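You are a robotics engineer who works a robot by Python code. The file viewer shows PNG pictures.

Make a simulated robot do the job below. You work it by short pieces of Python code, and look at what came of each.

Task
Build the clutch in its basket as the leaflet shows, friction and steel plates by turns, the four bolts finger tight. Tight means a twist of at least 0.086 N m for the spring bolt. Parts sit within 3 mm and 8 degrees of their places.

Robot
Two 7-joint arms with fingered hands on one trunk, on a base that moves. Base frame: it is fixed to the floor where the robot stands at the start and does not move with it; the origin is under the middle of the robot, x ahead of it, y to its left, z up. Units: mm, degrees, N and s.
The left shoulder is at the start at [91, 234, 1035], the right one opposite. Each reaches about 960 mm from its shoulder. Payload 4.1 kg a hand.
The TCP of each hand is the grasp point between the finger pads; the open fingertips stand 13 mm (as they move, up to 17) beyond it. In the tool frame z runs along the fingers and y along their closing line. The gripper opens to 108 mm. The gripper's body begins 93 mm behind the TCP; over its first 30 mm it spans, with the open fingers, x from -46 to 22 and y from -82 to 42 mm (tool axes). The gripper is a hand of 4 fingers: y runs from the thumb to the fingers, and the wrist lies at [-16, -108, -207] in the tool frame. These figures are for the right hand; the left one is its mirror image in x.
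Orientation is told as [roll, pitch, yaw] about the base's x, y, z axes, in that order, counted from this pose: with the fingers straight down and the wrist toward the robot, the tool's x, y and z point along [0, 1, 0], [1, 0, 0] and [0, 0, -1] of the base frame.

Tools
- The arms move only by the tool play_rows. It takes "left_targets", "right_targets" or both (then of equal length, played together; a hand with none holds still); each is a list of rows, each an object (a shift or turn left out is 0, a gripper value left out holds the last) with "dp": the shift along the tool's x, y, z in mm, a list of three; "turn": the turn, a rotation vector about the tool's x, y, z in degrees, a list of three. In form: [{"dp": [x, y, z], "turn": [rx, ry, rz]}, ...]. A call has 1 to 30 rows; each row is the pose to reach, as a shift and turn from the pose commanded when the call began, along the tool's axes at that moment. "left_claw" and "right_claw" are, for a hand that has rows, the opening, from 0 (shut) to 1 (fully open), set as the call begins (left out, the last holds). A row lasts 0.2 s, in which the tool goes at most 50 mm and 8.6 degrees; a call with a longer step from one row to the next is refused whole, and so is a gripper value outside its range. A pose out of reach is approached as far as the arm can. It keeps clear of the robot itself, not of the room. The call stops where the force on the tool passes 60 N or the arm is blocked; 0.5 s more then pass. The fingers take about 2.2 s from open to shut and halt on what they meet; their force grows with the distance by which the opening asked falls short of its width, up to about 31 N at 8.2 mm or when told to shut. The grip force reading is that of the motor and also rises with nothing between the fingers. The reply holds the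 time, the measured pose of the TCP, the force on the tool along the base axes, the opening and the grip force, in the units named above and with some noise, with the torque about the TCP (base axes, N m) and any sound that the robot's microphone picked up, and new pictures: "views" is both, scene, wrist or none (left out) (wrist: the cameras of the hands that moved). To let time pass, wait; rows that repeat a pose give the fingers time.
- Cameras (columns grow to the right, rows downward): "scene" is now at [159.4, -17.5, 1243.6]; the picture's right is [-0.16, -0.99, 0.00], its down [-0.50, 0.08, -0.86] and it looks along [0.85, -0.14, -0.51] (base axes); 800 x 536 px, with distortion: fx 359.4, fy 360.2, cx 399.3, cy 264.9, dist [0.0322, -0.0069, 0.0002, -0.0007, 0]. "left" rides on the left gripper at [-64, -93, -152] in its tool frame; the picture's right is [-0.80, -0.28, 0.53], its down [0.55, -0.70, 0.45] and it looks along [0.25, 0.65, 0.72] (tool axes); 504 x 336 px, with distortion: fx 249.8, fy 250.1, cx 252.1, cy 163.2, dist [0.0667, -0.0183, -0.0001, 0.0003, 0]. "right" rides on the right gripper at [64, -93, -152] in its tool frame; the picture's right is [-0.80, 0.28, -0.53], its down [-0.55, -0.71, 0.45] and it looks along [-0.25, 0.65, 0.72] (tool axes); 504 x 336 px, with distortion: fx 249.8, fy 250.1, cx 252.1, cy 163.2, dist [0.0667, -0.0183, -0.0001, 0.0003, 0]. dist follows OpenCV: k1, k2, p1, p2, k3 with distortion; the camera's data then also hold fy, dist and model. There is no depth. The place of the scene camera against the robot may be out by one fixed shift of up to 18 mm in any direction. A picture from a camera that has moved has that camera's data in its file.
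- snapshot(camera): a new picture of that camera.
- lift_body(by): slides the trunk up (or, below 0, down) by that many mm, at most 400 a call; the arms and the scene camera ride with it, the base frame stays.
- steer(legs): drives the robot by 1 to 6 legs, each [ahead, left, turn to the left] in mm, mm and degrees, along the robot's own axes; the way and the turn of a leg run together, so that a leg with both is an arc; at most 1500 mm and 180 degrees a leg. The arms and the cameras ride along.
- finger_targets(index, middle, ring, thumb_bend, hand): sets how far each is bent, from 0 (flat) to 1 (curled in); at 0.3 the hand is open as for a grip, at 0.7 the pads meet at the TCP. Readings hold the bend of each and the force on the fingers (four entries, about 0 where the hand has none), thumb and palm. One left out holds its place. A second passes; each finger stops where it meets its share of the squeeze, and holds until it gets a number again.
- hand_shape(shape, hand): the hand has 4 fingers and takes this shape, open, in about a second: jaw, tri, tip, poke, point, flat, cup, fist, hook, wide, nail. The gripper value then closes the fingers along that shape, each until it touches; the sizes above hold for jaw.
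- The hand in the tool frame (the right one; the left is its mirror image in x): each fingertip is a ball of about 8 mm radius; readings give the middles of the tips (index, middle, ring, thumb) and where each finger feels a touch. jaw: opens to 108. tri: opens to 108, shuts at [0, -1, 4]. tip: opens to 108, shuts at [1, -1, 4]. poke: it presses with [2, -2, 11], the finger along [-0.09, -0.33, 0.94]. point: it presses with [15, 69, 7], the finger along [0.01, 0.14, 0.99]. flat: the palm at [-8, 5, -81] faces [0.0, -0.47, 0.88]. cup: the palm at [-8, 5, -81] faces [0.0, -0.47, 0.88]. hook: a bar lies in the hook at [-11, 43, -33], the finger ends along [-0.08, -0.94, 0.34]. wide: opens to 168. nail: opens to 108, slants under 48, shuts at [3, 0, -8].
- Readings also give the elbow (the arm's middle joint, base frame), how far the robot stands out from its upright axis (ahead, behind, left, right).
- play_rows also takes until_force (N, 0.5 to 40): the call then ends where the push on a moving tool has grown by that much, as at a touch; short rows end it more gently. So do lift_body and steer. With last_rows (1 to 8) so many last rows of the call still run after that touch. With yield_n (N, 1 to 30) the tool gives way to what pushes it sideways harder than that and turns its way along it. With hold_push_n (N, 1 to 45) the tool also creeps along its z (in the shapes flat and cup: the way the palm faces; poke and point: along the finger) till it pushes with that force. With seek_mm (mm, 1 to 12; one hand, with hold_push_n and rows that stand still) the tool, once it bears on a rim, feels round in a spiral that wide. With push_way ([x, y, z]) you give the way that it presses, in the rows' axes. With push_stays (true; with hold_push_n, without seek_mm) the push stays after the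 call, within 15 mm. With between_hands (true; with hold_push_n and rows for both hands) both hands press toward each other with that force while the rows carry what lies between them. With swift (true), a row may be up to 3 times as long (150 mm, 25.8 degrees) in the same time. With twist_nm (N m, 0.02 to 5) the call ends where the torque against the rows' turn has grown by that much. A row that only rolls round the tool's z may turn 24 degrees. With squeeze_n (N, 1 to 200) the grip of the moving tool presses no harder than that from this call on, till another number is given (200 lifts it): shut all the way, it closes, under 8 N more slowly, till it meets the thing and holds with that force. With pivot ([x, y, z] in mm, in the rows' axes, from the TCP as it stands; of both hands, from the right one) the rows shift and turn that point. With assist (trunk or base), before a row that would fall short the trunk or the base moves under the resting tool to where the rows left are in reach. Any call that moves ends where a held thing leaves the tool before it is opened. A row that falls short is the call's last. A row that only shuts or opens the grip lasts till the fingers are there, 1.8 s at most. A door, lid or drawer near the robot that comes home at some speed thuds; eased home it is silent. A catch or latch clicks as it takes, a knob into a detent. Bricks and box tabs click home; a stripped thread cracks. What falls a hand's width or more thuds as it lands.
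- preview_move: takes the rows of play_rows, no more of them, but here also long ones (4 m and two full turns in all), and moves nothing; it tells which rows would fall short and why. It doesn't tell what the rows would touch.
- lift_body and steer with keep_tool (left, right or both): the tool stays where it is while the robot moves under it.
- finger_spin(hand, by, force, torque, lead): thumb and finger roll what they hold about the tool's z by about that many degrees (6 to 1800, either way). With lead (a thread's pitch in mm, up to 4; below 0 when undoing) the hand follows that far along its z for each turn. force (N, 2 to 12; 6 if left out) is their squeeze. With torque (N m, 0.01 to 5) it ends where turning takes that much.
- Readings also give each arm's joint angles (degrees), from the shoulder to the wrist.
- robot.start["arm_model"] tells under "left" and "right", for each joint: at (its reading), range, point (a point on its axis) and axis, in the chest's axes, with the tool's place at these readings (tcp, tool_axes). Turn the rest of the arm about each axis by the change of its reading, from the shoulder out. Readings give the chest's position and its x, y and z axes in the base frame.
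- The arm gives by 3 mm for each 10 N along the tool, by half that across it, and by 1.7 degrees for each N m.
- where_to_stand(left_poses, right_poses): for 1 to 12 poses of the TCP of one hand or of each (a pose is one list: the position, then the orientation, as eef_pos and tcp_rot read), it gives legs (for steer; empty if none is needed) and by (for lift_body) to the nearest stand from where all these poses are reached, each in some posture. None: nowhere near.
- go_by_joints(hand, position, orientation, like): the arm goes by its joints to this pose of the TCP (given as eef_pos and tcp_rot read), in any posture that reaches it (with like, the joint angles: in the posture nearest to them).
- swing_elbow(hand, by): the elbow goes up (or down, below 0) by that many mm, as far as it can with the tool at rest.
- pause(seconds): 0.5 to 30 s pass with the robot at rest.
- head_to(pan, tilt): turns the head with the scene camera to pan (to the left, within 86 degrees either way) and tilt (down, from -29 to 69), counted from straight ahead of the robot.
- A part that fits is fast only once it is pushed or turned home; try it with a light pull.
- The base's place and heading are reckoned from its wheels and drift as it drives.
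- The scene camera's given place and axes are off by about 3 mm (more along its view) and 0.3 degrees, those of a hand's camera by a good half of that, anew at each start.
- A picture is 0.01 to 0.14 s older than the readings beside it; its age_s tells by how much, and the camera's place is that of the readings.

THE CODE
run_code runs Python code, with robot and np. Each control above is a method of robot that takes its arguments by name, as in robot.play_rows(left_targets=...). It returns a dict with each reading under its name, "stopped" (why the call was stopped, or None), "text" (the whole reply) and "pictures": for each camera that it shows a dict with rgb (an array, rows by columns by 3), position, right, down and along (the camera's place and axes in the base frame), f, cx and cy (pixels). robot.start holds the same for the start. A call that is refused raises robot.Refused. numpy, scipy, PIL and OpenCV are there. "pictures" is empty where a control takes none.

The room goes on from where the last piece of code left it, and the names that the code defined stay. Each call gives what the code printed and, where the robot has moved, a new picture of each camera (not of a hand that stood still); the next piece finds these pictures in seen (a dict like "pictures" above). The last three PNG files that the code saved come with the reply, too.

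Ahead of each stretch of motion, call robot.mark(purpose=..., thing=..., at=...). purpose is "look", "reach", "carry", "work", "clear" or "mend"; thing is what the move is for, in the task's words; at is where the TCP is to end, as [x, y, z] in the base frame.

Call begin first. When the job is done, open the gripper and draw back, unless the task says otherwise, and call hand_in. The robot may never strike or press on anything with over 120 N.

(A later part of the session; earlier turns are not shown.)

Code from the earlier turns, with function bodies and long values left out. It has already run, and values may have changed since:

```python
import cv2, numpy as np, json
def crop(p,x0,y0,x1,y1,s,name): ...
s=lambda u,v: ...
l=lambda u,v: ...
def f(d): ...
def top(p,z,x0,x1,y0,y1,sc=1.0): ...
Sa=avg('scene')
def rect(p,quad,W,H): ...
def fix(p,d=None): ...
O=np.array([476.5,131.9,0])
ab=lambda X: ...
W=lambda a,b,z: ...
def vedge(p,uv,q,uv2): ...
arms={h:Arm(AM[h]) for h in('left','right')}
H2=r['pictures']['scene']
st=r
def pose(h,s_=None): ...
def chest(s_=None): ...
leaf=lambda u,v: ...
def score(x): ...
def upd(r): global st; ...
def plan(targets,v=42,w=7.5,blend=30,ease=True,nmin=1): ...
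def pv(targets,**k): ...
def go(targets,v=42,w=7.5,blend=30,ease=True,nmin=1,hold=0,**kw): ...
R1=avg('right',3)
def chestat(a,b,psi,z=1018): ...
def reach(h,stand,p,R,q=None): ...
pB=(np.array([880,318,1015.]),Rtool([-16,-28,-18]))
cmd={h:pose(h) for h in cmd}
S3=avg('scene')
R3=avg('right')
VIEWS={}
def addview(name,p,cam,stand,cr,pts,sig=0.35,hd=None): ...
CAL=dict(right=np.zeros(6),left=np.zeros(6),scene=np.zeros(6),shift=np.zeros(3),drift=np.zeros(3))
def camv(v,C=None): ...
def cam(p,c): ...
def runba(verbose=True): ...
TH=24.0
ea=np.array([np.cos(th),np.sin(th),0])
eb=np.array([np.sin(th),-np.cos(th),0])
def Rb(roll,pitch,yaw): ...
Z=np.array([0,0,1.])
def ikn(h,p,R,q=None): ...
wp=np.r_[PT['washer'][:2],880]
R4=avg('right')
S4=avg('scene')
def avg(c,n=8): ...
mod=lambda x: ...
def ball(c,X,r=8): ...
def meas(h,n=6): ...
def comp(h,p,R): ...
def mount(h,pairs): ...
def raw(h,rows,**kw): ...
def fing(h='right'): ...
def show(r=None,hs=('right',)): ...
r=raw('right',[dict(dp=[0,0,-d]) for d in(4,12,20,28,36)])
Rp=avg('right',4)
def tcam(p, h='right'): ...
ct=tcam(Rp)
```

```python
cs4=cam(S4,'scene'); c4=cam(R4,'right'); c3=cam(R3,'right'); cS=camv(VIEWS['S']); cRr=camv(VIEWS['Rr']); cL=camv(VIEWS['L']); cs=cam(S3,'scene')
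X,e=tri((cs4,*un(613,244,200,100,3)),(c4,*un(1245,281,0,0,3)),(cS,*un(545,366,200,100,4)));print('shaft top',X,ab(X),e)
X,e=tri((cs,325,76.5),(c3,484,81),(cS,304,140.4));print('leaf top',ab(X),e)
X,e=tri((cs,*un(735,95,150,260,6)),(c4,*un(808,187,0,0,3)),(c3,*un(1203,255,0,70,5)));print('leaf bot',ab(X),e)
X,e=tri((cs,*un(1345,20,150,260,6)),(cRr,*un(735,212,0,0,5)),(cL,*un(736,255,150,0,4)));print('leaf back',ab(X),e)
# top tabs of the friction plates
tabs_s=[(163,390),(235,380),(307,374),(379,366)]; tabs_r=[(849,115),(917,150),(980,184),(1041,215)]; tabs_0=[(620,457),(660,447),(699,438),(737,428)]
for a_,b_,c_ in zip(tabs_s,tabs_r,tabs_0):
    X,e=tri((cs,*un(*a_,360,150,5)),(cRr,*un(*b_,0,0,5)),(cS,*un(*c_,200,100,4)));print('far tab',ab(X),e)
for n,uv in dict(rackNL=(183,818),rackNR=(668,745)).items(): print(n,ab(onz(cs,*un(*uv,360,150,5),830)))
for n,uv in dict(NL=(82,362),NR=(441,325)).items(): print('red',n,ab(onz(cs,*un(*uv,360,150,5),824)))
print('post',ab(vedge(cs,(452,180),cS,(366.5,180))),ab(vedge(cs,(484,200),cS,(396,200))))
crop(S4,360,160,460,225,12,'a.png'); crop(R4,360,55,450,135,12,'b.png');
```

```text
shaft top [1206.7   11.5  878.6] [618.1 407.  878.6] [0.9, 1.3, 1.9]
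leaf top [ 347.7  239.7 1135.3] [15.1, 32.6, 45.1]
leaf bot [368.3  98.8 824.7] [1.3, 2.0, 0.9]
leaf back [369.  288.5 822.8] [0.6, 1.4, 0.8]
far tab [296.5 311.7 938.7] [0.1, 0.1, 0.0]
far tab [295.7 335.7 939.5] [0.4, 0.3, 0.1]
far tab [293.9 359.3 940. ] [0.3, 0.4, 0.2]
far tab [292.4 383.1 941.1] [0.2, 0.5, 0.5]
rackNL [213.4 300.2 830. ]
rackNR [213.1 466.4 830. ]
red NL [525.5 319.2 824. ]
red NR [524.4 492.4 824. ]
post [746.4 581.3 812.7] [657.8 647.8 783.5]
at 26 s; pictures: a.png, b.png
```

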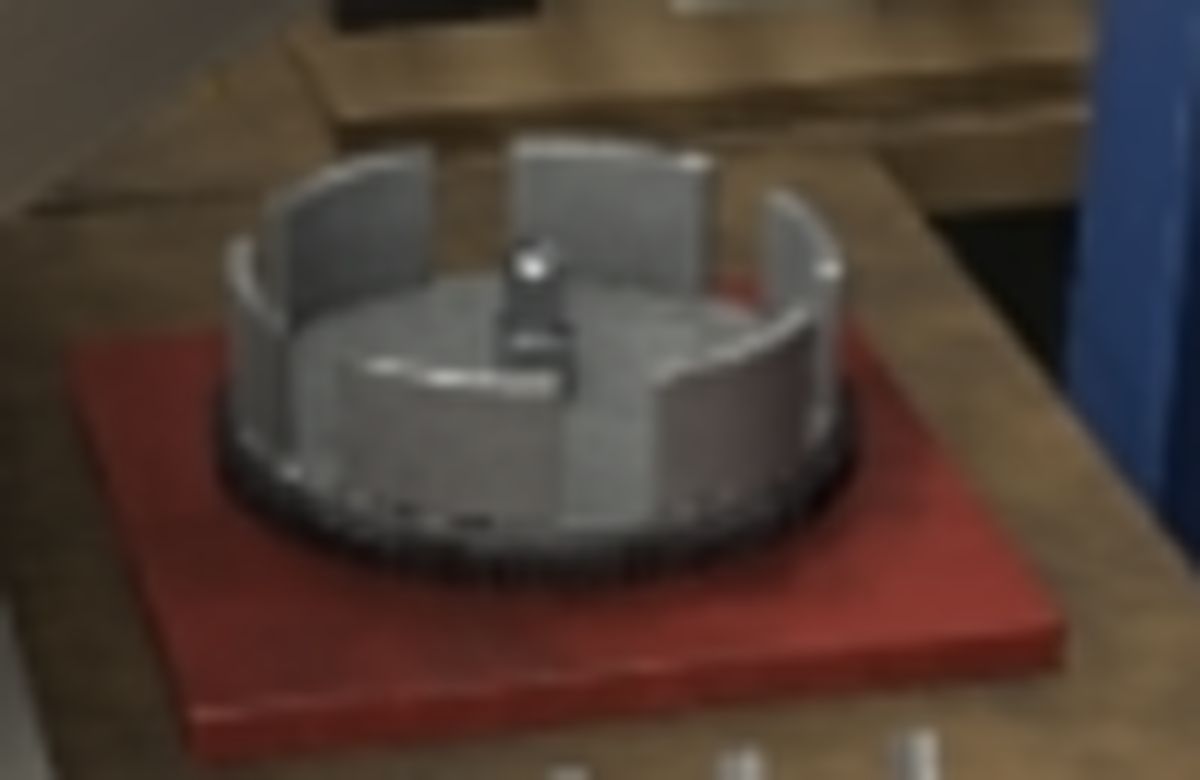

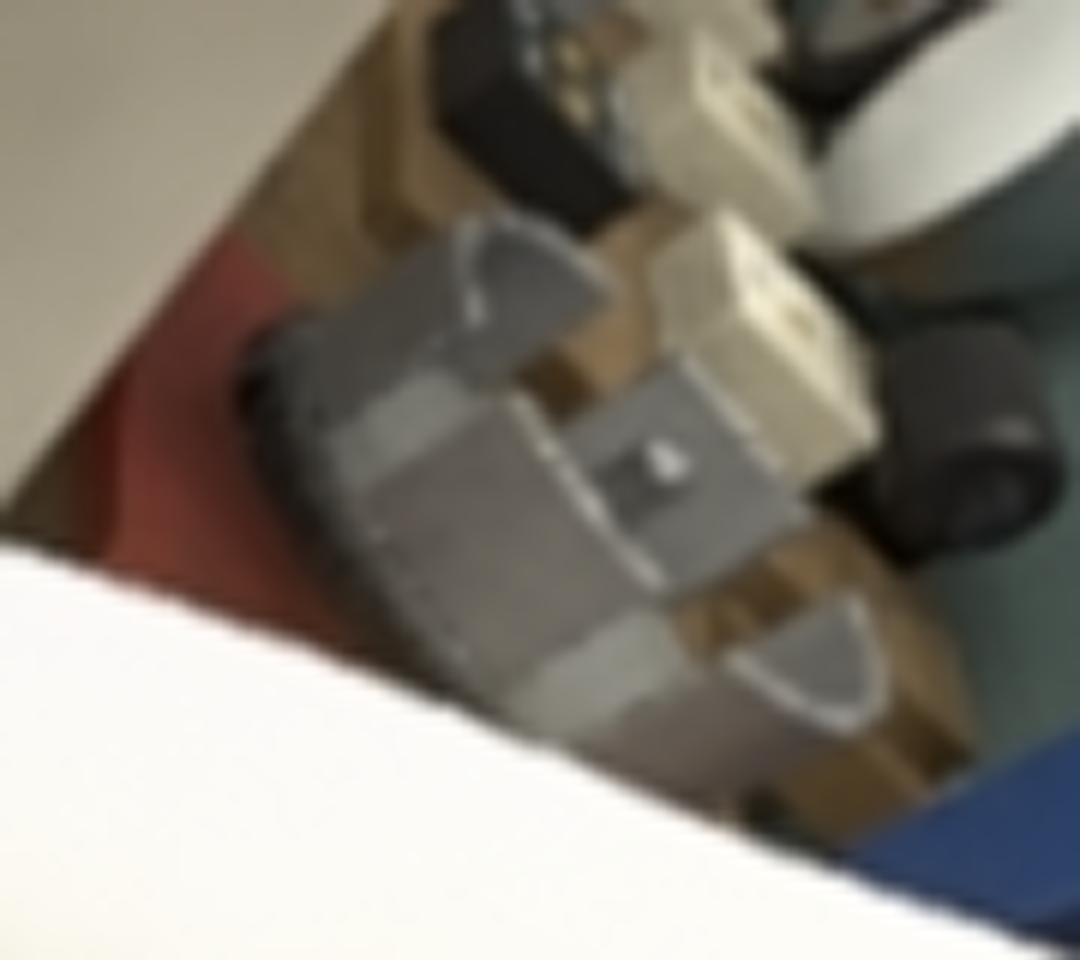

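```python
open('/workdir/col.py','w').write('''
import numpy as np
def rectd(P,o,u,v):
    d=P-o;s=np.clip(d@u/(u@u),0,1);t=np.clip(d@v/(v@v),0,1);return np.linalg.norm(d-np.outer(s,u)-np.outer(t,v),axis=1)
def boxd(P,lo,hi):
    d=np.maximum(np.array(lo)-P,P-np.array(hi));return np.linalg.norm(np.maximum(d,0),axis=1)+np.minimum(d.max(1),0)
def obst(P):
    A=np.array
    return dict(leaf=np.minimum.reduce([rectd(P,A([368,99,824.]),A([405,0,0.]),A([0,151,262.])),rectd(P,A([368,275,824.]),A([405,0,0.]),A([0,-65,192.])),rectd(P,A([368,99,826.]),A([405,0,0.]),A([0,190,0.]))]),
        rack=boxd(P,[208,300,820],[335,468,945]),door=boxd(P,[-2000,575,1238],[700,700,2500]),post=boxd(P,[640,572,0],[800,760,2500]),bench=boxd(P,[0,0,700],[790,530,830]))
def handballs(h):
    s=1 if h=='right' else -1
    B=[([64*s,-93,-152],28),([72*s,-100,-165],26),([30*s,-85,-158],18),([-16*s,-108,-207],58),([-16*s,-75,-163],55),([-16*s,-45,-125],45),([-12*s,-10,-100],42),([-12*s,20,-75],36),([-5*s,-42,-60],24)]
    return np.array([b[0] for b in B],float),np.array([b[1] for b in B],float)
''')
from col import *
abn=lambda X:np.c_[(X-O)@ea,(X-O)@eb,X[:,2]]
def clear(h,p,R,q=None,ns=0.02,ch=None):
    c,Rc=ch or chest(); q,e,ps=arms[h].ik(Rc.T@(p-c),Rc.T@R,st[h+'_joint angles'] if q is None else q,ns=ns,it=40)
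    ps=ps@Rc.T+c; hb,hr=handballs(h); t=np.linspace(0,1,7)[:,None]
    P=np.r_[hb@R.T+p,ps[1]+t*(ps[3]-ps[1]),ps[3]+t*(ps[5]-ps[3])]; rr=np.r_[hr,[60]*6,75,75,[50]*6]
    return q,round(e),ab(ps[3]),{k:int((v-rr).min()) for k,v in obst(abn(P)).items()}
def check(h,wps,step=3,q=None,v=42,start=None,ch=None,**k):
    q=st[h+'_joint angles'] if q is None else q; rows=sample([start or cmd[h]]+wps,v,blend=30); worst={}
    for i,(p,R) in enumerate(rows):
        q,e,el,d=clear(h,p,R,q,ch=ch,**k)
        for kk in d: worst[kk]=min(worst.get(kk,999),d[kk])
        if step and(i%step==0 or i==len(rows)-1): print(i,ab(p),q,e,el,d)
    print('worst',worst); return q
q=check('right',[(W(120,240,1000),Rb(0,0,5)),(W(330,400,1000),Rb(0,0,5)),(W(540,406,960),Rb(0,0,5)),(W(612,406,900),Rb(0,0,5))])
for y in(-20,-10,0,10,20): print(y,clear('right',W(632,406,890),Rb(0,0,y),q))
print(robot.where_to_stand(right_poses=[list(W(632,406,890))+[0,0,24],list(W(612,406,845))+[0,0,24]])['text'][-300:])
```

```text
0 [ 82.3 163.4 879.5] [ 107.1   51.5  -82.9  137.6 -103.8   94.   -56.1] 0 [ 178.2  427.  1201.4] {'leaf': 208, 'rack': 128, 'door': 77, 'post': 408, 'bench': 85}
3 [110.8 221.3 970.6] [115.6  71.7 -80.9 136.1 -92.5  90.2 -76.3] 0 [ 120.   551.  1244.4] {'leaf': 200, 'rack': 107, 'door': -50, 'post': 445, 'bench': 176}
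6 [ 190.6  293.8 1000. ] [ 108.3   89.1  -77.4  127.8  -93.9   86.4 -102. ] 0 [  70.7  651.  1203.9] {'leaf': 129, 'rack': 94, 'door': -40, 'post': 469, 'bench': 206}
9 [ 285.8  366.3 1000. ] [  96.9   97.1  -74.4  114.   -95.7   77.9 -123.8] 0 [  40.8  691.6 1173.6] {'leaf': 105, 'rack': 91, 'door': -10, 'post': 350, 'bench': 206}
12 [395.  401.9 987.6] [  89.2   92.1  -73.4   93.9  -96.    70.7 -139.4] 0 [  71.1  675.  1155.6] {'leaf': 103, 'rack': 80, 'door': 7, 'post': 239, 'bench': 193}
15 [512.5 405.2 965.2] [  86.8   78.9  -74.9   67.4  -94.2   65.  -154.2] 0 [ 133.2  615.5 1132.9] {'leaf': 76, 'rack': 133, 'door': 30, 'post': 153, 'bench': 171}
18 [601.6 406.  908.7] [  83.    64.4  -75.2   39.7  -89.3   58.3 -170.1] 0 [ 182.8  540.7 1091.1] {'leaf': 67, 'rack': 90, 'door': 75, 'post': 118, 'bench': 114}
19 [612. 406. 900.] [  82.5   62.   -74.9   35.1  -88.3   57.5 -172. ] 4 [ 188.7  527.4 1083.9] {'leaf': 69, 'rack': 77, 'door': 86, 'post': 115, 'bench': 106}
worst {'leaf': 67, 'rack': 77, 'door': -75, 'post': 115, 'bench': 85}
-20 (array([  87.5,   53.7,  -83.6,   24.6,  -98. ,   61.9, -146.3]), 0, array([ 203.7,  468. , 1090.7]), {'leaf': 36, 'rack': 70, 'door': 107, 'post': 111, 'bench': 96})
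-10 (array([  85.5,   55.8,  -80.2,   26.2,  -93.9,   58.8, -158.2]), 0, array([ 201.1,  484.3, 1085.2]), {'leaf': 48, 'rack': 66, 'door': 102, 'post': 114, 'bench': 96})
0 (array([  83.4,   56.5,  -76.1,   25.1,  -88.9,   57.1, -172. ]), 2, array([ 200.1,  492.3, 1076.8]), {'leaf': 63, 'rack': 59, 'door': 106, 'post': 113, 'bench': 96})
10 (array([  81.4,   55. ,  -68.7,   19.8,  -85.3,   57.9, -172. ]), 73, array([ 202.3,  486.9, 1066.1]), {'leaf': 81, 'rack': 47, 'door': 118, 'post': 103, 'bench': 96})
20 (array([  83.6,   47.2,  -83.8,    2. ,  -58.7,   61.3, -172. ]), 182, array([ 211.4,  434.5, 1054.5]), {'leaf': 100, 'rack': 34, 'door': 125, 'post': 90, 'bench': 96})
legs: [[0.0, -75.0, 0.0], [0.0, 0.0, 30.0]]
by: 0.0
at 26 s; pictures: scene
```

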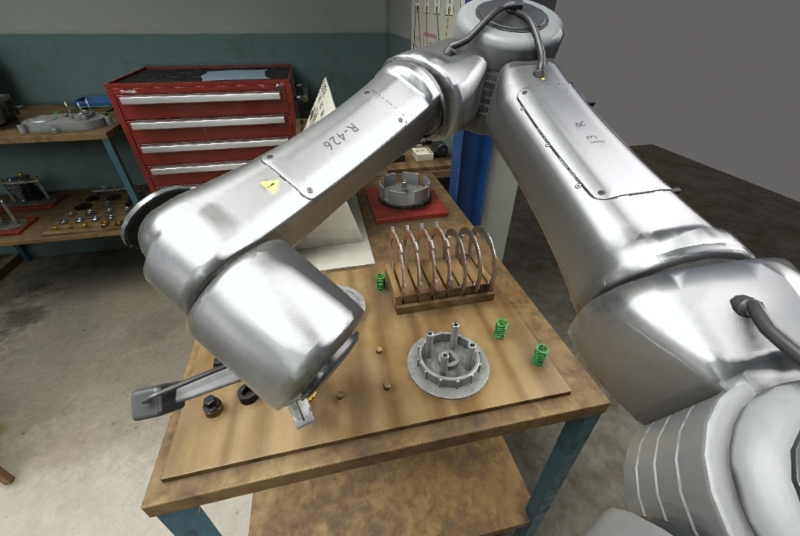

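```python
def chestat(a,b,psi,z=1020):
    Rz=Rot.from_euler('z',TH+psi,degrees=True).as_matrix(); return W(a,b,z)+Rz@np.array([2,0,0]),Rz
def Raxes(z,y):
    z=np.array(z,float);z/=np.linalg.norm(z);y=np.array(y,float);y-=z*(y@z);y/=np.linalg.norm(y);return np.c_[np.cross(y,z),y,z]
d2r=np.radians
Rrack=lambda t:Raxes(np.sin(d2r(t))*ea-np.cos(d2r(t))*Z,-eb)
Rflat=lambda t,yw=0:Rot.from_euler('z',yw,degrees=True).as_matrix()@Raxes(np.cos(d2r(t))*ea-np.sin(d2r(t))*Z,-Z)
keys=[('bask0',W(612,406,850),Rb(0,0,0)),('bask45',W(612,406,880),Rb(0,0,45)),('farbolt',W(632,426,900),Rb(0,0,10)),('farbolt40',W(632,426,900),Rb(0,0,40)),('over',W(330,400,1000),Rb(0,0,15)),('flat',W(558,406,875),Rflat(8)),('flathigh',W(400,406,1020),Rflat(20)),('rackF',W(240,311,938),Rrack(30)),('rackS',W(245,455,930),Rrack(30)),('hub58',W(107,349,870),Rb(0,0,58)),('sD',W(86,475,850),Rb(0,0,60)),('nut',W(109,88,838),Rb(0,0,60)),('b4',W(279,46,848),Rb(0,0,60)),('pp',W(247,196,845),Rb(0,0,45))]
for stand in[(-312,100,45),(-312,150,45),(-320,130,55)]:
    print(stand); ch=chestat(*stand)
    for n,p,R in keys:
        q,e,el,d=clear('right',p,R,np.array([60,80,-55,80,85,-65,30.]),ch=ch,ns=0.01); print('  %-9s'%n,q,e,el,{k:v for k,v in d.items() if v<60})
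print(robot.preview_move(right_targets=[dict(dp=[0,0,-50])]))
```

```text
(-312, 100, 45)
  bask0     [ 33.3 112.3 -63.6  81.8  93.6 -34.2  38.4] 0 [ 175.   462.8 1149.7] {'bench': 56}
  bask45    [ 36.7 103.  -49.1  50.2 134.4 -61.4 -45.8] 0 [ 209.6  440.4 1109.4] {}
  farbolt   [ 38.7 109.5 -58.5  66.8 110.9 -44.2   7. ] 0 [ 186.3  455.5 1140.2] {}
  farbolt40 [ 43.5  98.1 -45.7  38.9 123.8 -67.8 -43.2] 0 [ 228.2  420.  1094.4] {'post': 45}
  over      [ 75.6 147.  -78.1 129.6 102.4 -53.6  24.8] 108 [ -35.4  552.9 1187. ] {'door': -19}
  flat      [ 40.8 126.1 -91.3 110.4  25.4 -19.  -71.4] 0 [ 106.   491.1 1203.6] {'rack': 15, 'door': 15, 'bench': 0}
  flathigh  [  73.8  147.   -78.4  133.5   89.9  -59.8 -128.5] 49 [ -35.3  550.4 1192.6] {'rack': 45, 'door': -23}
  rackF     [ 76.5 147.  -81.8 144.  134.5 -39.2 -71.1] 166 [ -34.9  554.9 1182.1] {'rack': 23, 'door': -15}
  rackS     [  70.9  147.   -91.6  126.3  153.8  -54.3 -107.2] 258 [ -34.5  549.1 1195.2] {'rack': 19, 'door': -24}
  hub58     [ 45.6 147.  -91.7 144.  164.  -28.5 -78.5] 178 [ -18.   501.5 1266.4] {'rack': 21, 'door': -1}
  sD        [  46.3  147.  -111.2  127.8  164.   -49.1 -107.4] 211 [ -24.3  509.4 1258.2] {'rack': 43, 'door': -9, 'bench': 56}
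  nut       [ 32.6 147.  -75.6 144.    1.9 -15.9  98. ] 335 [   3.9  464.5 1298.8] {'door': 35, 'bench': 44}
  b4        [ 37.5 114.7 -52.9 144.   59.6 -35.7  54.7] 21 [ 164.8  463.4 1168.5] {'door': 56, 'bench': 54}
  pp        [ 39.2 143.2 -86.3 144.   19.1 -10.8  84.9] 80 [  14.2  488.2 1270.9] {'rack': 19, 'door': 11, 'bench': 51}
(-312, 150, 45)
  bask0     [ 35.1 110.5 -61.5  86.4  84.1 -38.1  48.5] 0 [ 182.   509.1 1142.1] {'door': 41, 'bench': 56}
  bask45    [ 37.  104.2 -48.7  60.4 129.9 -55.9 -36.8] 0 [ 205.6  492.9 1116.3] {}
  farbolt   [ 40.  109.  -57.1  73.9 101.6 -44.4  18.4] 0 [ 188.5  503.6 1138.9] {'door': 47}
  farbolt40 [ 41.4 101.1 -47.   52.4 123.4 -60.7 -33.6] 0 [ 217.5  481.3 1105.9] {'post': 45}
  over      [ 77.6 147.  -76.  134.1  96.7 -56.4  35.4] 61 [ -35.5  605.2 1181.5] {'door': -18}
  flat      [ 38.5 123.6 -83.8 114.8  30.4 -27.3 -74. ] 0 [ 121.3  534.3 1196.9] {'rack': 15, 'door': -17, 'bench': 0}
  flathigh  [  66.1  147.   -71.5  137.    88.7  -57.8 -119.1] 8 [ -34.1  586.4 1219.8] {'rack': 45, 'door': -56}
  rackF     [ 58.9 147.  -71.6 144.  142.5 -23.2 -71.5] 106 [ -29.8  573.1 1240.3] {'rack': 23, 'door': -73}
  rackS     [ 73.5 147.  -88.4 134.4 148.5 -49.7 -96.9] 249 [ -34.6  602.2 1188.4] {'rack': 19, 'door': -25}
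  hub58     [ 52.3 147.  -88.2 144.  133.1 -17.7 -37.3] 147 [ -24.6  564.8 1251. ] {'rack': 30, 'door': -64}
  sD        [  45.2  147.  -106.8  136.8  164.   -43.7 -102.6] 223 [ -21.7  555.7 1262.1] {'rack': 50, 'door': -55, 'bench': 56}
  nut       [ 31.6 147.  -59.1 144.   20.2 -22.6  95.5] 407 [   6.8  505.1 1306.2] {'door': -5, 'bench': 44}
  b4        [ 44.  102.8 -52.1 143.6  60.  -48.3  56.4] 0 [ 212.5  484.8 1114.7] {'bench': 54}
  pp        [ 28.4 138.5 -70.4 144.   16.  -16.8  96.7] 90 [  57.6  514.  1275. ] {'rack': 19, 'door': -14, 'bench': 51}
(-320, 130, 55)
  bask0     [ 32.7 121.2 -78.6  82.4 107.5 -24.4  33.7] 0 [ 186.7  423.5 1189.7] {'bench': 56}
  bask45    [ 45.  111.8 -80.2  46.  158.8 -58.9 -57. ] 0 [ 223.6  404.9 1144.1] {}
  farbolt   [ 42.9 118.9 -78.6  65.8 128.5 -37.8  -1.2] 0 [ 194.6  423.7 1176. ] {}
  farbolt40 [ 44.3 107.1 -74.   33.3 152.5 -64.9 -53.2] 0 [ 241.   388.2 1124.8] {'post': 45}
  over      [ 67.  147.  -80.7 134.  109.7 -47.3  19.5] 278 [  30.5  515.4 1212.4] {'leaf': 55, 'door': -10}
  flat      [  50.9  134.2 -109.5  109.3   16.8  -15.4  -62.9] 0 [ 109.5  476.1 1213.8] {'rack': 15, 'door': 26, 'bench': 0}
  flathigh  [  75.   147.   -82.7  137.1   90.3  -60.7 -129.7] 210 [  31.6  528.  1186.6] {'rack': 45, 'door': -5}
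  rackF     [ 71.3 147.  -83.9 144.  140.2 -38.1 -76.9] 267 [  31.   522.9 1197.7] {'rack': 23, 'door': -9}
  rackS     [  59.1  147.   -98.   126.1  164.   -56.1 -121.7] 354 [  31.4  505.9 1227.9] {'rack': 12, 'door': -5}
  hub58     [ -26.6  147.  -115.2  144.    59.2   72.3   -6.4] 89 [ 153.1  284.2 1312. ] {'rack': 44}
  sD        [  43.8  147.  -121.3  123.3  164.   -52.6 -115.4] 240 [  32.6  480.9 1261.9] {'rack': 29, 'door': 19, 'bench': 56}
  nut       [ 35.1 147.  -88.8 144.   -8.4 -17.6 104.9] 293 [  49.8  446.5 1290.1] {'door': 53, 'bench': 44}
  b4        [ 34.2 129.  -63.7 144.   47.3 -22.5  67.1] 27 [ 151.   428.3 1231.4] {'bench': 54}
  pp        [  44.9  147.  -100.9  144.     9.8   -8.3   91.1] 41 [  38.   476.3 1264.7] {'rack': 19, 'door': 23, 'bench': 51}
{'stopped': None, 'text': 'every row is in reach\nright fingertips at the last pose, as now bent (base frame): [[628.0, 34.0, 923.0], [611.0, 13.0, 973.0], [617.0, -5.0, 982.0], [589.0, 10.0, 924.0]]', 'every row is in reach': '', 'right fingertips at the last pose, as now bent (base frame)': [[628.0, 34.0, 923.0], [611.0, 13.0, 973.0], [617.0, -5.0, 982.0], [589.0, 10.0, 924.0]], 'pictures': {}}
at 26 s; pictures: scene
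```

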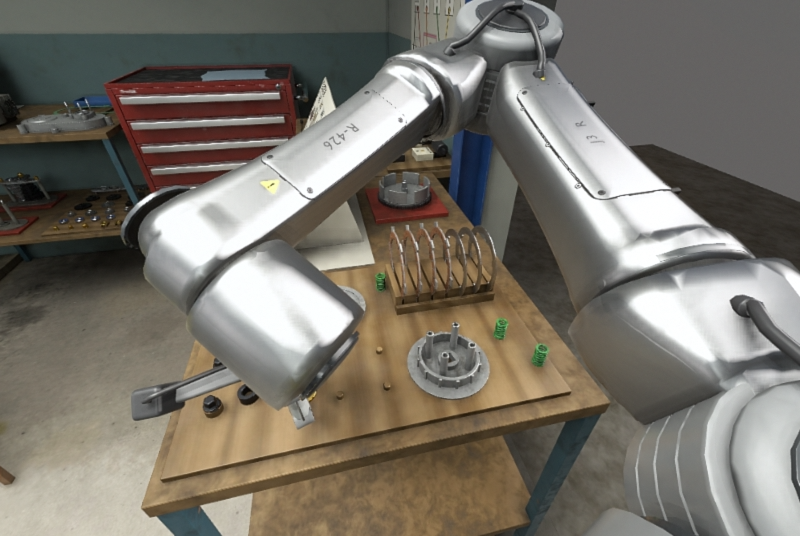

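```python
open('/workdir/k2.py','w').write('''
import numpy as np
def rvn(a,t):
    K=np.array([[0,-a[2],a[1]],[a[2],0,-a[0]],[-a[1],a[0],0]]); return np.eye(3)+np.sin(t)[:,None,None]*K+(1-np.cos(t))[:,None,None]*(K@K)
def fk4(s,Q):
    n=len(Q);R=np.tile(np.eye(3),(n,1,1));t=np.zeros((n,3));ps=[];ax=[]
    for i in range(4):
        ps.append(R@s.P[i]+t);ax.append(R@s.A[i]);Ri=rvn(s.A[i],np.radians(Q[:,i]-s.q0[i]))
        t=np.einsum('nij,nj->ni',R,s.P[i]-Ri@s.P[i])+t;R=R@Ri
    return R@s.P[5]+t,R,np.array(ps),np.array(ax)
def ang(a,u,v):
    u=u-a*(u*a).sum(-1,keepdims=True);v=v-a*(v*a).sum(-1,keepdims=True);return np.arctan2((np.cross(u,v)*a).sum(-1),(u*v).sum(-1))
def allik(s,p,R):
    w=p+R@(s.R.T@(s.P[5]-s.t));q3=np.arange(-144,30,4.);n=len(q3)
    Q=np.r_[np.c_[np.full(n,70.),np.full(n,70.),q3,np.full(n,90.)],np.c_[np.full(n,10.),np.full(n,90.),q3,np.full(n,110.)]]
    for k in range(22):
        t,R4,ps,ax=fk4(s,Q);e=w-t;J=np.stack([np.cross(ax[i],t-ps[i]) for i in(0,1,3)],-1)
        ne=np.linalg.norm(e,axis=1,keepdims=True);e=e*np.minimum(1,120/(ne+1e-9))
        d=np.linalg.solve(J.transpose(0,2,1)@J+50*np.eye(3),(J.transpose(0,2,1)@e[...,None]))[...,0]
        Q[:,[0,1,3]]+=np.degrees(d);Q=np.clip(Q,s.rg[:4,0],s.rg[:4,1])
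    t,R4,ps,ax=fk4(s,Q);ok=np.linalg.norm(w-t,axis=1)<1;Q=Q[ok];R4=R4[ok];ps=ps[:,ok]
    if not len(Q): return np.zeros((0,7)),np.zeros((0,3)),np.zeros((0,3)),w
    M=R4.transpose(0,2,1)@R@s.R.T;a5,a6,a7=s.A[4:7];v=M@a7
    z6=np.arctan2(a5@np.cross(a6,a7),a5@a7);out=[]
    c=np.arccos(np.clip(v@a5,-1,1))
    for sg in(1,-1):
        t6=z6+sg*c;R6=rvn(a6,t6);t5=ang(a5,R6@a7,v);R5=rvn(a5,t5);R7=(R5@R6).transpose(0,2,1)@M;t7=ang(a7,np.tile(a6,(len(Q),1)),R7@a6)
        out.append(np.c_[Q,(np.degrees(np.c_[t5,t6,t7])+s.q0[4:]+180)%360-180])
    return np.r_[out[0],out[1]],np.r_[ps[3],ps[3]],np.r_[ps[1],ps[1]],w
''')
from k2 import *
def best(p,R,ch,h='right',branch=-1,full=False):
    c,Rc=ch; s_=arms[h]; Q,el,sh,w=allik(s_,Rc.T@(p-c),Rc.T@R)
    if branch: m=Q[:,5]*branch>0; Q,el,sh=Q[m],el[m],sh[m]
    if not len(Q): return -99,None,None
    mg=np.minimum(Q-s_.rg[:,0],s_.rg[:,1]-Q); mg[:,3]=np.minimum((144-Q[:,3])*2.5,(Q[:,3]-15)*0.8); jm=mg.min(1)
    el=el@Rc.T+c; sh=sh@Rc.T+c; w=Rc@w+c
    cl=np.min([np.min(list(obst(abn(X)).values()),0)-rr for X,rr in((el,75),((el+sh)/2,60),((el+w)/2,50),((3*el+w)/4,55),((el+3*w)/4,50))],0)
    sc=np.minimum(jm,cl/2); i=sc.argmax()
    if full: return Q,abn(el),jm,cl
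    return sc[i],Q[i],ab(el[i])
sc,q,el=best(*pose('right'),chest(),branch=1); print(sc,q,el,np.linalg.norm(arms['right'].fk(q)[0]-chest()[1].T@(pose('right')[0]-chest()[0])))
K2=[('bask0',[(W(612,406,850),Rb(0,0,0))]),('bask45',[(W(612,406,880),Rb(0,0,45))]),('farbolt',[(W(632,426,900),Rb(0,0,10))]),('over',[(W(330,400,1000),Rb(0,0,15))]),('flat',[(W(558,406,875),Rflat(8))]),('flathi',[(W(440,406,1000),Rflat(20))]),('rackF',[(W(240,311,938),Rrack(30))]),('rackFup',[(W(240,311,1020),Rrack(30))]),('rackS',[(W(245,455,930),Rrack(30))]),('hub',[(W(107,349,870),Rb(0,0,y)) for y in(58,148,-33)]),('sD',[(W(86,475,850),Rb(0,0,y)) for y in(60,90,120)]),('nut',[(W(109,88,838),Rb(0,0,y)) for y in(0,30,60)]),('b4',[(W(279,46,848),Rb(0,0,30))]),('pp',[(W(247,196,845),Rb(0,0,30))])]
print([k[0] for k in K2])
for psi,a0,b0,z in[(20.8,-334,217,1020),(20,-320,217,1020),(20,-320,140,1020),(20,-320,300,1020),(28,-320,217,1020),(28,-320,300,1020),(28,-320,380,1020),(35,-318,300,1020),(20,-320,217,1100),(20,-320,140,1100),(28,-320,217,1100),(20,-320,217,960)]:
    ch=chestat(a0,b0,psi,z); print(psi,a0,b0,z,[[int(best(p,R,ch)[0]) for p,R in ps_] for n,ps_ in K2])
```

```text
19.0 [ 146.9   33.6 -128.   136.3 -100.9   49.2  -40.1] [  20.6  311.  1373.6] 1.7722317508071888
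['bask0', 'bask45', 'farbolt', 'over', 'flat', 'flathi', 'rackF', 'rackFup', 'rackS', 'hub', 'sD', 'nut', 'b4', 'pp']
20.8 -334 217 1020 [[19], [-99], [5], [23], [21], [30], [51], [31], [24], [16, 26, -99], [9, 17, 25], [38, 40, 39], [48], [36]]
20 -320 217 1020 [[23], [-1], [12], [23], [21], [29], [48], [30], [23], [11, 27, -99], [8, 16, 25], [37, 37, 39], [48], [35]]
20 -320 140 1020 [[21], [-99], [6], [24], [21], [33], [49], [24], [16], [14, 22, -99], [1, 9, 17], [23, 13, 19], [48], [38]]
20 -320 300 1020 [[22], [3], [12], [20], [21], [26], [48], [30], [37], [7, 31, 13], [4, 32, 31], [40, 47, 43], [49], [34]]
28 -320 217 1020 [[30], [12], [21], [16], [21], [29], [42], [31], [10], [-99, 25, -99], [-99, 2, 12], [32, 23, 25], [49], [36]]
28 -320 300 1020 [[30], [16], [22], [20], [20], [25], [38], [29], [20], [2, 30, 0], [-99, 13, 23], [37, 45, 44], [49], [34]]
28 -320 380 1020 [[27], [15], [20], [17], [21], [22], [45], [29], [41], [3, 34, 12], [-99, 16, 35], [39, 44, 41], [49], [34]]
35 -318 300 1020 [[36], [23], [29], [18], [21], [26], [33], [21], [7], [-99, 29, -99], [-99, 0, 11], [33, 40, 38], [47], [34]]
20 -320 217 1100 [[22], [0], [13], [23], [21], [29], [43], [32], [11], [8, 30, -99], [11, 11, 33], [32, 42, 40], [49], [35]]
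20 -320 140 1100 [[20], [-99], [8], [27], [21], [32], [35], [23], [11], [7, 24, -99], [-6, 7, 4], [27, 18, 24], [48], [38]]
28 -320 217 1100 [[30], [12], [22], [7], [21], [29], [34], [29], [8], [-39, 29, -99], [-10, 3, 11], [27, 27, 29], [49], [35]]
20 -320 217 960 [[22], [-99], [7], [23], [21], [29], [51], [31], [24], [19, 21, -33], [5, 14, 23], [39, 40, 39], [48], [37]]
at 26 s; pictures: none, as the robot has not moved
```

```python
for uv in[(378,52),(378,17),(360,5),(395,55)]:
    o,d=ray(cS,*uv); print(uv,[ab(o+d*((a_-ab(o)[0])/(d@ea))) for a_ in(655,745)])
o,d=ray(cS,745,48); print('door far right',ab(o+d*((610-ab(o)[1])/(d@eb))))
crop(Sa,340,0,460,90,8,'a.png')
def track(h,q,poses,ch,gain=0.0,qh=None,wl=None):
    s_=arms[h];c,Rc=ch;q=np.array(q,float)
    t0,R0_,_,_=s_.fk(q); dp=t0-Rc.T@(poses[0][0]-c)
    for p,R in sample(poses,8,1.5,ease=False):
        for k in range(2):
            t,Rq,ps,ax=s_.fk(q);e=np.r_[Rc.T@(p-c)+dp-t,200*Rot.from_matrix(Rc.T@R@Rq.T).as_rotvec()];J=np.r_[np.cross(ax,t-ps).T,200*ax.T]
            Wm=np.diag(wl if wl is not None else np.ones(7));Ji=Wm@J.T@np.linalg.inv(J@Wm@J.T+np.eye(6));q=q+np.degrees(Ji@e)
            if gain: q=q+(np.eye(7)-Ji@J)@(gain*(qh-q))
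    return q,s_.fk(q)[2][3]@Rc.T+c
ch0=chest(robot.start)
print(track('left',robot.start['left_joint angles'],[pose('left',robot.start),(np.array([935,435,1060.]),Rtool([-9,-40,0]))],ch0),'real [71.6,54.4,-36.6,59.1,60.4,-35.2,17.1] el 401,464,1020')
print(track('left',[71.1,55,-36.2,66.9,87.1,-48.6,2.4],[pB,(np.array([540,215,1050.]),Rtool([0,0,-15]))],ch0),'real [79.2,76.2,-38.9,132.9,86.6,-89.6,61] z 1112')
print(track('right',robot.start['right_joint angles'],[pose('right',robot.start),(np.array([440,-215,1060.]),Rtool([0,8,15]))],ch0),'real [83.8,77.2,-34.7,118.3,-81.4,100.2,-131.4] z 1135')
print(track('right',[83.7,77.4,-35.2,118.4,-81.5,99.7,-131.5],[(np.array([718.7,-45.6,1059.9]),Rtool([-.1,7.9,59.6])),(wp,Rb(0,0,5))],chest()),'real [102.1,47.7,-75.4,137.4,-103.6,101.5,-55.1] z 1170')
```

```text
(378, 52) [array([ 655. ,  589.6, 1236.1]), array([ 745. ,  641.9, 1236.2])]
(378, 17) [array([ 655. ,  592.7, 1315.5]), array([ 745. ,  645.3, 1322.6])]
(360, 5) [array([ 655. ,  539.9, 1338.5]), array([ 745. ,  587.9, 1347.6])]
(395, 55) [array([ 655. ,  645.9, 1228.9]), array([ 745. ,  703.2, 1228.3])]
door far right [-165.1  610.  1235.6]
(array([ 71.5,  54. , -36.3,  58.5,  60.6, -35.2,  16.5]), array([ 400.2,  463.3, 1022.2])) real [71.6,54.4,-36.6,59.1,60.4,-35.2,17.1] el 401,464,1020
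(array([ 80.5,  77. , -40. , 132.3,  87.7, -88.8,  60.6]), array([ 303. ,  544.4, 1119.7])) real [79.2,76.2,-38.9,132.9,86.6,-89.6,61] z 1112
(array([  79.4,   72.5,  -27.3,  117.6,  -83.7,  106. , -130.9]), array([ 322.4, -530.5, 1111.3])) real [83.8,77.2,-34.7,118.3,-81.4,100.2,-131.4] z 1135
(array([  88.5,   43.7,  -60.3,  137.4, -107.2,  115.8,  -60.1]), array([ 832.2, -151.1, 1090.7])) real [102.1,47.7,-75.4,137.4,-103.6,101.5,-55.1] z 1170
at 26 s; pictures: a.png
```

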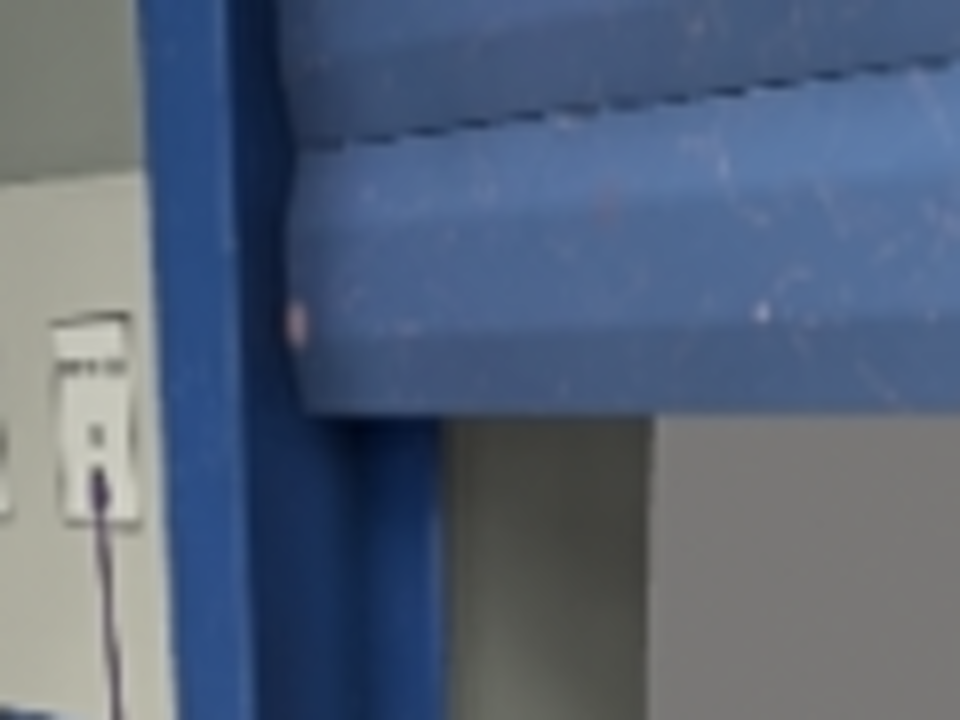

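```python
cR1=camv(dict(p=R1,cam='right',stand=1,hd=0)); cH2=camv(dict(p=H2,cam='scene',stand=1,hd=0))
print('legs',ab(onz(cR1,73,195,0)),ab(onz(cR1,190,236,0)),ab(onz(cH2,364,283,0)),ab(onz(cH2,493,231,0)))
print('shelf',ab(tri((cH2,366,266),(cR1,77,183))[0]),'top corner',ab(tri((cs,141,511),(cS,244,421))[0]),ab(tri((cs,610,403),(cS,519,292))[0]))
def track(h,q,poses,ch=None,mg=17.,kn=0.35,start_fix=True):
    s_=arms[h];c,Rc=ch or chest();q=np.array(q,float);out=[]
    t0,R0_,_,_=s_.fk(q); dp=(t0-Rc.T@(poses[0][0]-c))*start_fix
    for p,R in sample(poses,12,2.2,ease=False,blend=30):
        for k in range(2):
            t,Rq,ps,ax=s_.fk(q);e=np.r_[Rc.T@(p-c)+dp-t,200*Rot.from_matrix(Rc.T@R@Rq.T).as_rotvec()];J=np.r_[np.cross(ax,t-ps).T,200*ax.T]
            Ji=J.T@np.linalg.inv(J@J.T+30*np.eye(6));g=np.maximum(0,s_.rg[:,0]+mg-q)-np.maximum(0,q-s_.rg[:,1]+mg)
            q=np.clip(q+np.degrees(Ji@e)+(np.eye(7)-Ji@J)@(kn*g),s_.rg[:,0],s_.rg[:,1])
        t,Rq,ps,ax=s_.fk(q);out.append((p,R,q.copy(),ps@Rc.T+c,np.linalg.norm(Rc.T@(p-c)+dp-t)+200*Rot.from_matrix(Rc.T@R@Rq.T).magnitude()))
    return out
for kn in(0.1,0.3,0.6):
    o=track('right',[83.7,77.4,-35.2,118.4,-81.5,99.7,-131.5],[(np.array([718.7,-45.6,1059.9]),Rtool([-.1,7.9,59.6])),(wp,Rb(0,0,5))],kn=kn)[-1];print(kn,o[2],o[3][3])
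def check(h,wps,step=8,q=None,start=None,ch=None,**k):
    out=track(h,st[h+'_joint angles'] if q is None else q,[start or cmd[h]]+wps,ch,**k);worst={};hb,hr=handballs(h);t=np.linspace(0,1,7)[:,None];me=0
    for i,(p,R,q,ps,e) in enumerate(out):
        P=np.r_[hb@R.T+p,ps[1]+t*(ps[3]-ps[1]),ps[3]+t*(ps[5]-ps[3])]; rr=np.r_[hr,[60]*6,72,72,[50]*6]
        d={k:int((v-rr).min()) for k,v in obst(abn(P)).items()};me=max(me,e)
        for kk in d: worst[kk]=min(worst.get(kk,999),d[kk])
        if step and(i%step==0 or i==len(out)-1): print(i,ab(p),q,round(e),'el',ab(ps[3]),{k:v for k,v in d.items() if v<60})
    print('worst',worst,'err',round(me,1),'end q',q,'el',ab(ps[3])); return q
```

```text
legs [11.8 11.6  0. ] [ 10.1 517.7   0. ] [20.8 17.3  0. ] [ 17.2 525.    0. ]
shelf [ 14.9  33.1 169.7] top corner [  9.3  -5.1 813.4] [ 10.8 533.7 816.3]
0.1 [  93.6   45.7  -66.   137.4 -105.6  110.2  -57.9] [ 828.6 -156.4 1122.7]
0.3 [  98.7   47.1  -71.7  137.4 -104.2  104.9  -56.2] [ 822.3 -161.  1153.2]
0.6 [ 101.8   47.8  -75.2  137.4 -103.5  101.7  -55.2] [ 817.1 -163.3 1171. ]
at 26 s; pictures: none, as the robot has not moved
```

```python
track.__defaults__=(None,17.,0.65,True)
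robot.mark(purpose='carry',thing='washer',at=W(612,406,850).round().tolist())
upd(robot.head_to(pan=-42,tilt=35))
r=upd(robot.steer(legs=[[-17,-72,7.2]])); show(r); cmd={h:pose(h) for h in cmd}
print(ab(np.r_[r['robot x, y, heading'][:2],0]),r['robot x, y, heading'][2]-TH)
S5=avg('scene'); R6=avg('right'); crop(S5,150,140,600,480,3,'a.png'); crop(R6,0,0,504,336,3,'b.png');
q=check('right',[(W(110,240,985),Rb(0,0,10)),(W(330,400,985),Rb(0,0,0)),(W(530,406,960),Rb(0,0,-8))],step=5)
```

```text
t 28.4 stopped None base [296.1, -261.3, 52.0] chest z 1021.2
  right [619.5, 6.8, 865.7] [0.0, 0.1, 36.4] ab [ 79.8 172.4 865.7] F [0.3, -0.1, -0.6] Fm None M [0.01, -0.02, 0.03] w 29.9 2.9 ff [2.7, 0.1, 0.0, 0.1, 2.6, 0.1]
    tips [[1.3, 22.3, -8.0], [-9.4, -2.6, -57.8], [-26.9, -6.3, -67.1], [-0.3, -23.9, -8.9]] touch [[-2.0, 19.1, -1.3], None, None, [-4.7, -19.0, -1.0]] q [103.2, 47.3, -80.0, 137.8, -105.6, 98.5, -53.2] el [ 221.6  407.3 1175.7]
[-324.7  285.8    0. ] 28.0
0 [ 82.3 178.2 875.8] [ 104.    49.3  -79.3  138.1 -104.    98.1  -54.6] 0 el [ 222.   419.  1184.7] {}
5 [ 95.1 206.8 926.3] [107.5  59.  -75.  138.6 -96.9  97.7 -62. ] 0 el [ 209.3  481.1 1213.2] {'door': 25}
10 [110.8 236.7 974.8] [109.9  68.8 -71.  137.1 -90.8  98.2 -71.6] 0 el [ 189.3  545.  1227.6] {'door': -40}
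15 [155.  272.7 985. ] [106.6  79.6 -70.3 134.9 -92.4  96.2 -82.9] 0 el [ 169.8  613.6 1210.5] {'door': -44}
20 [203.1 307.7 985. ] [102.5  88.3 -70.9 131.3 -95.3  92.6 -93.3] 0 el [ 145.5  664.8 1192.9] {'door': -26}
25 [251.2 342.7 985. ] [  99.2   94.7  -72.2  126.   -97.5   88.4 -102.6] 0 el [ 121.7  699.1 1181.1] {'door': -15}
30 [299.3 377.6 985. ] [  96.4   98.9  -73.8  119.5  -98.9   84.1 -110.9] 0 el [ 104.2  719.4 1173.5] {'door': -4}
35 [353.1 400.5 982.1] [  94.1   98.8  -75.5  110.8 -100.4   80.5 -117. ] 0 el [ 106.3  719.9 1168.6] {'door': 0}
40 [412.1 402.5 974.7] [  92.3   94.2  -77.   100.2 -102.3   77.9 -120.6] 0 el [ 129.8  699.6 1163.5] {'door': 2}
45 [471.  404.2 967.4] [  90.9   88.9  -78.    88.3 -103.3   75.3 -124.7] 0 el [ 154.8  673.9 1156.6] {'leaf': 59, 'door': 9}
50 [530. 406. 960.] [  89.8   82.6  -78.7   74.8 -103.7   72.9 -129.8] 0 el [ 180.4  641.6 1147.5] {'leaf': 54, 'door': 18}
worst {'leaf': 54, 'rack': 69, 'door': -57, 'post': 141, 'bench': 81} err 0.0 end q [  89.8   82.6  -78.7   74.8 -103.7   72.9 -129.8] el [ 180.4  641.6 1147.5]
at 28 s; pictures: scene, right, left, a.png, b.png
```

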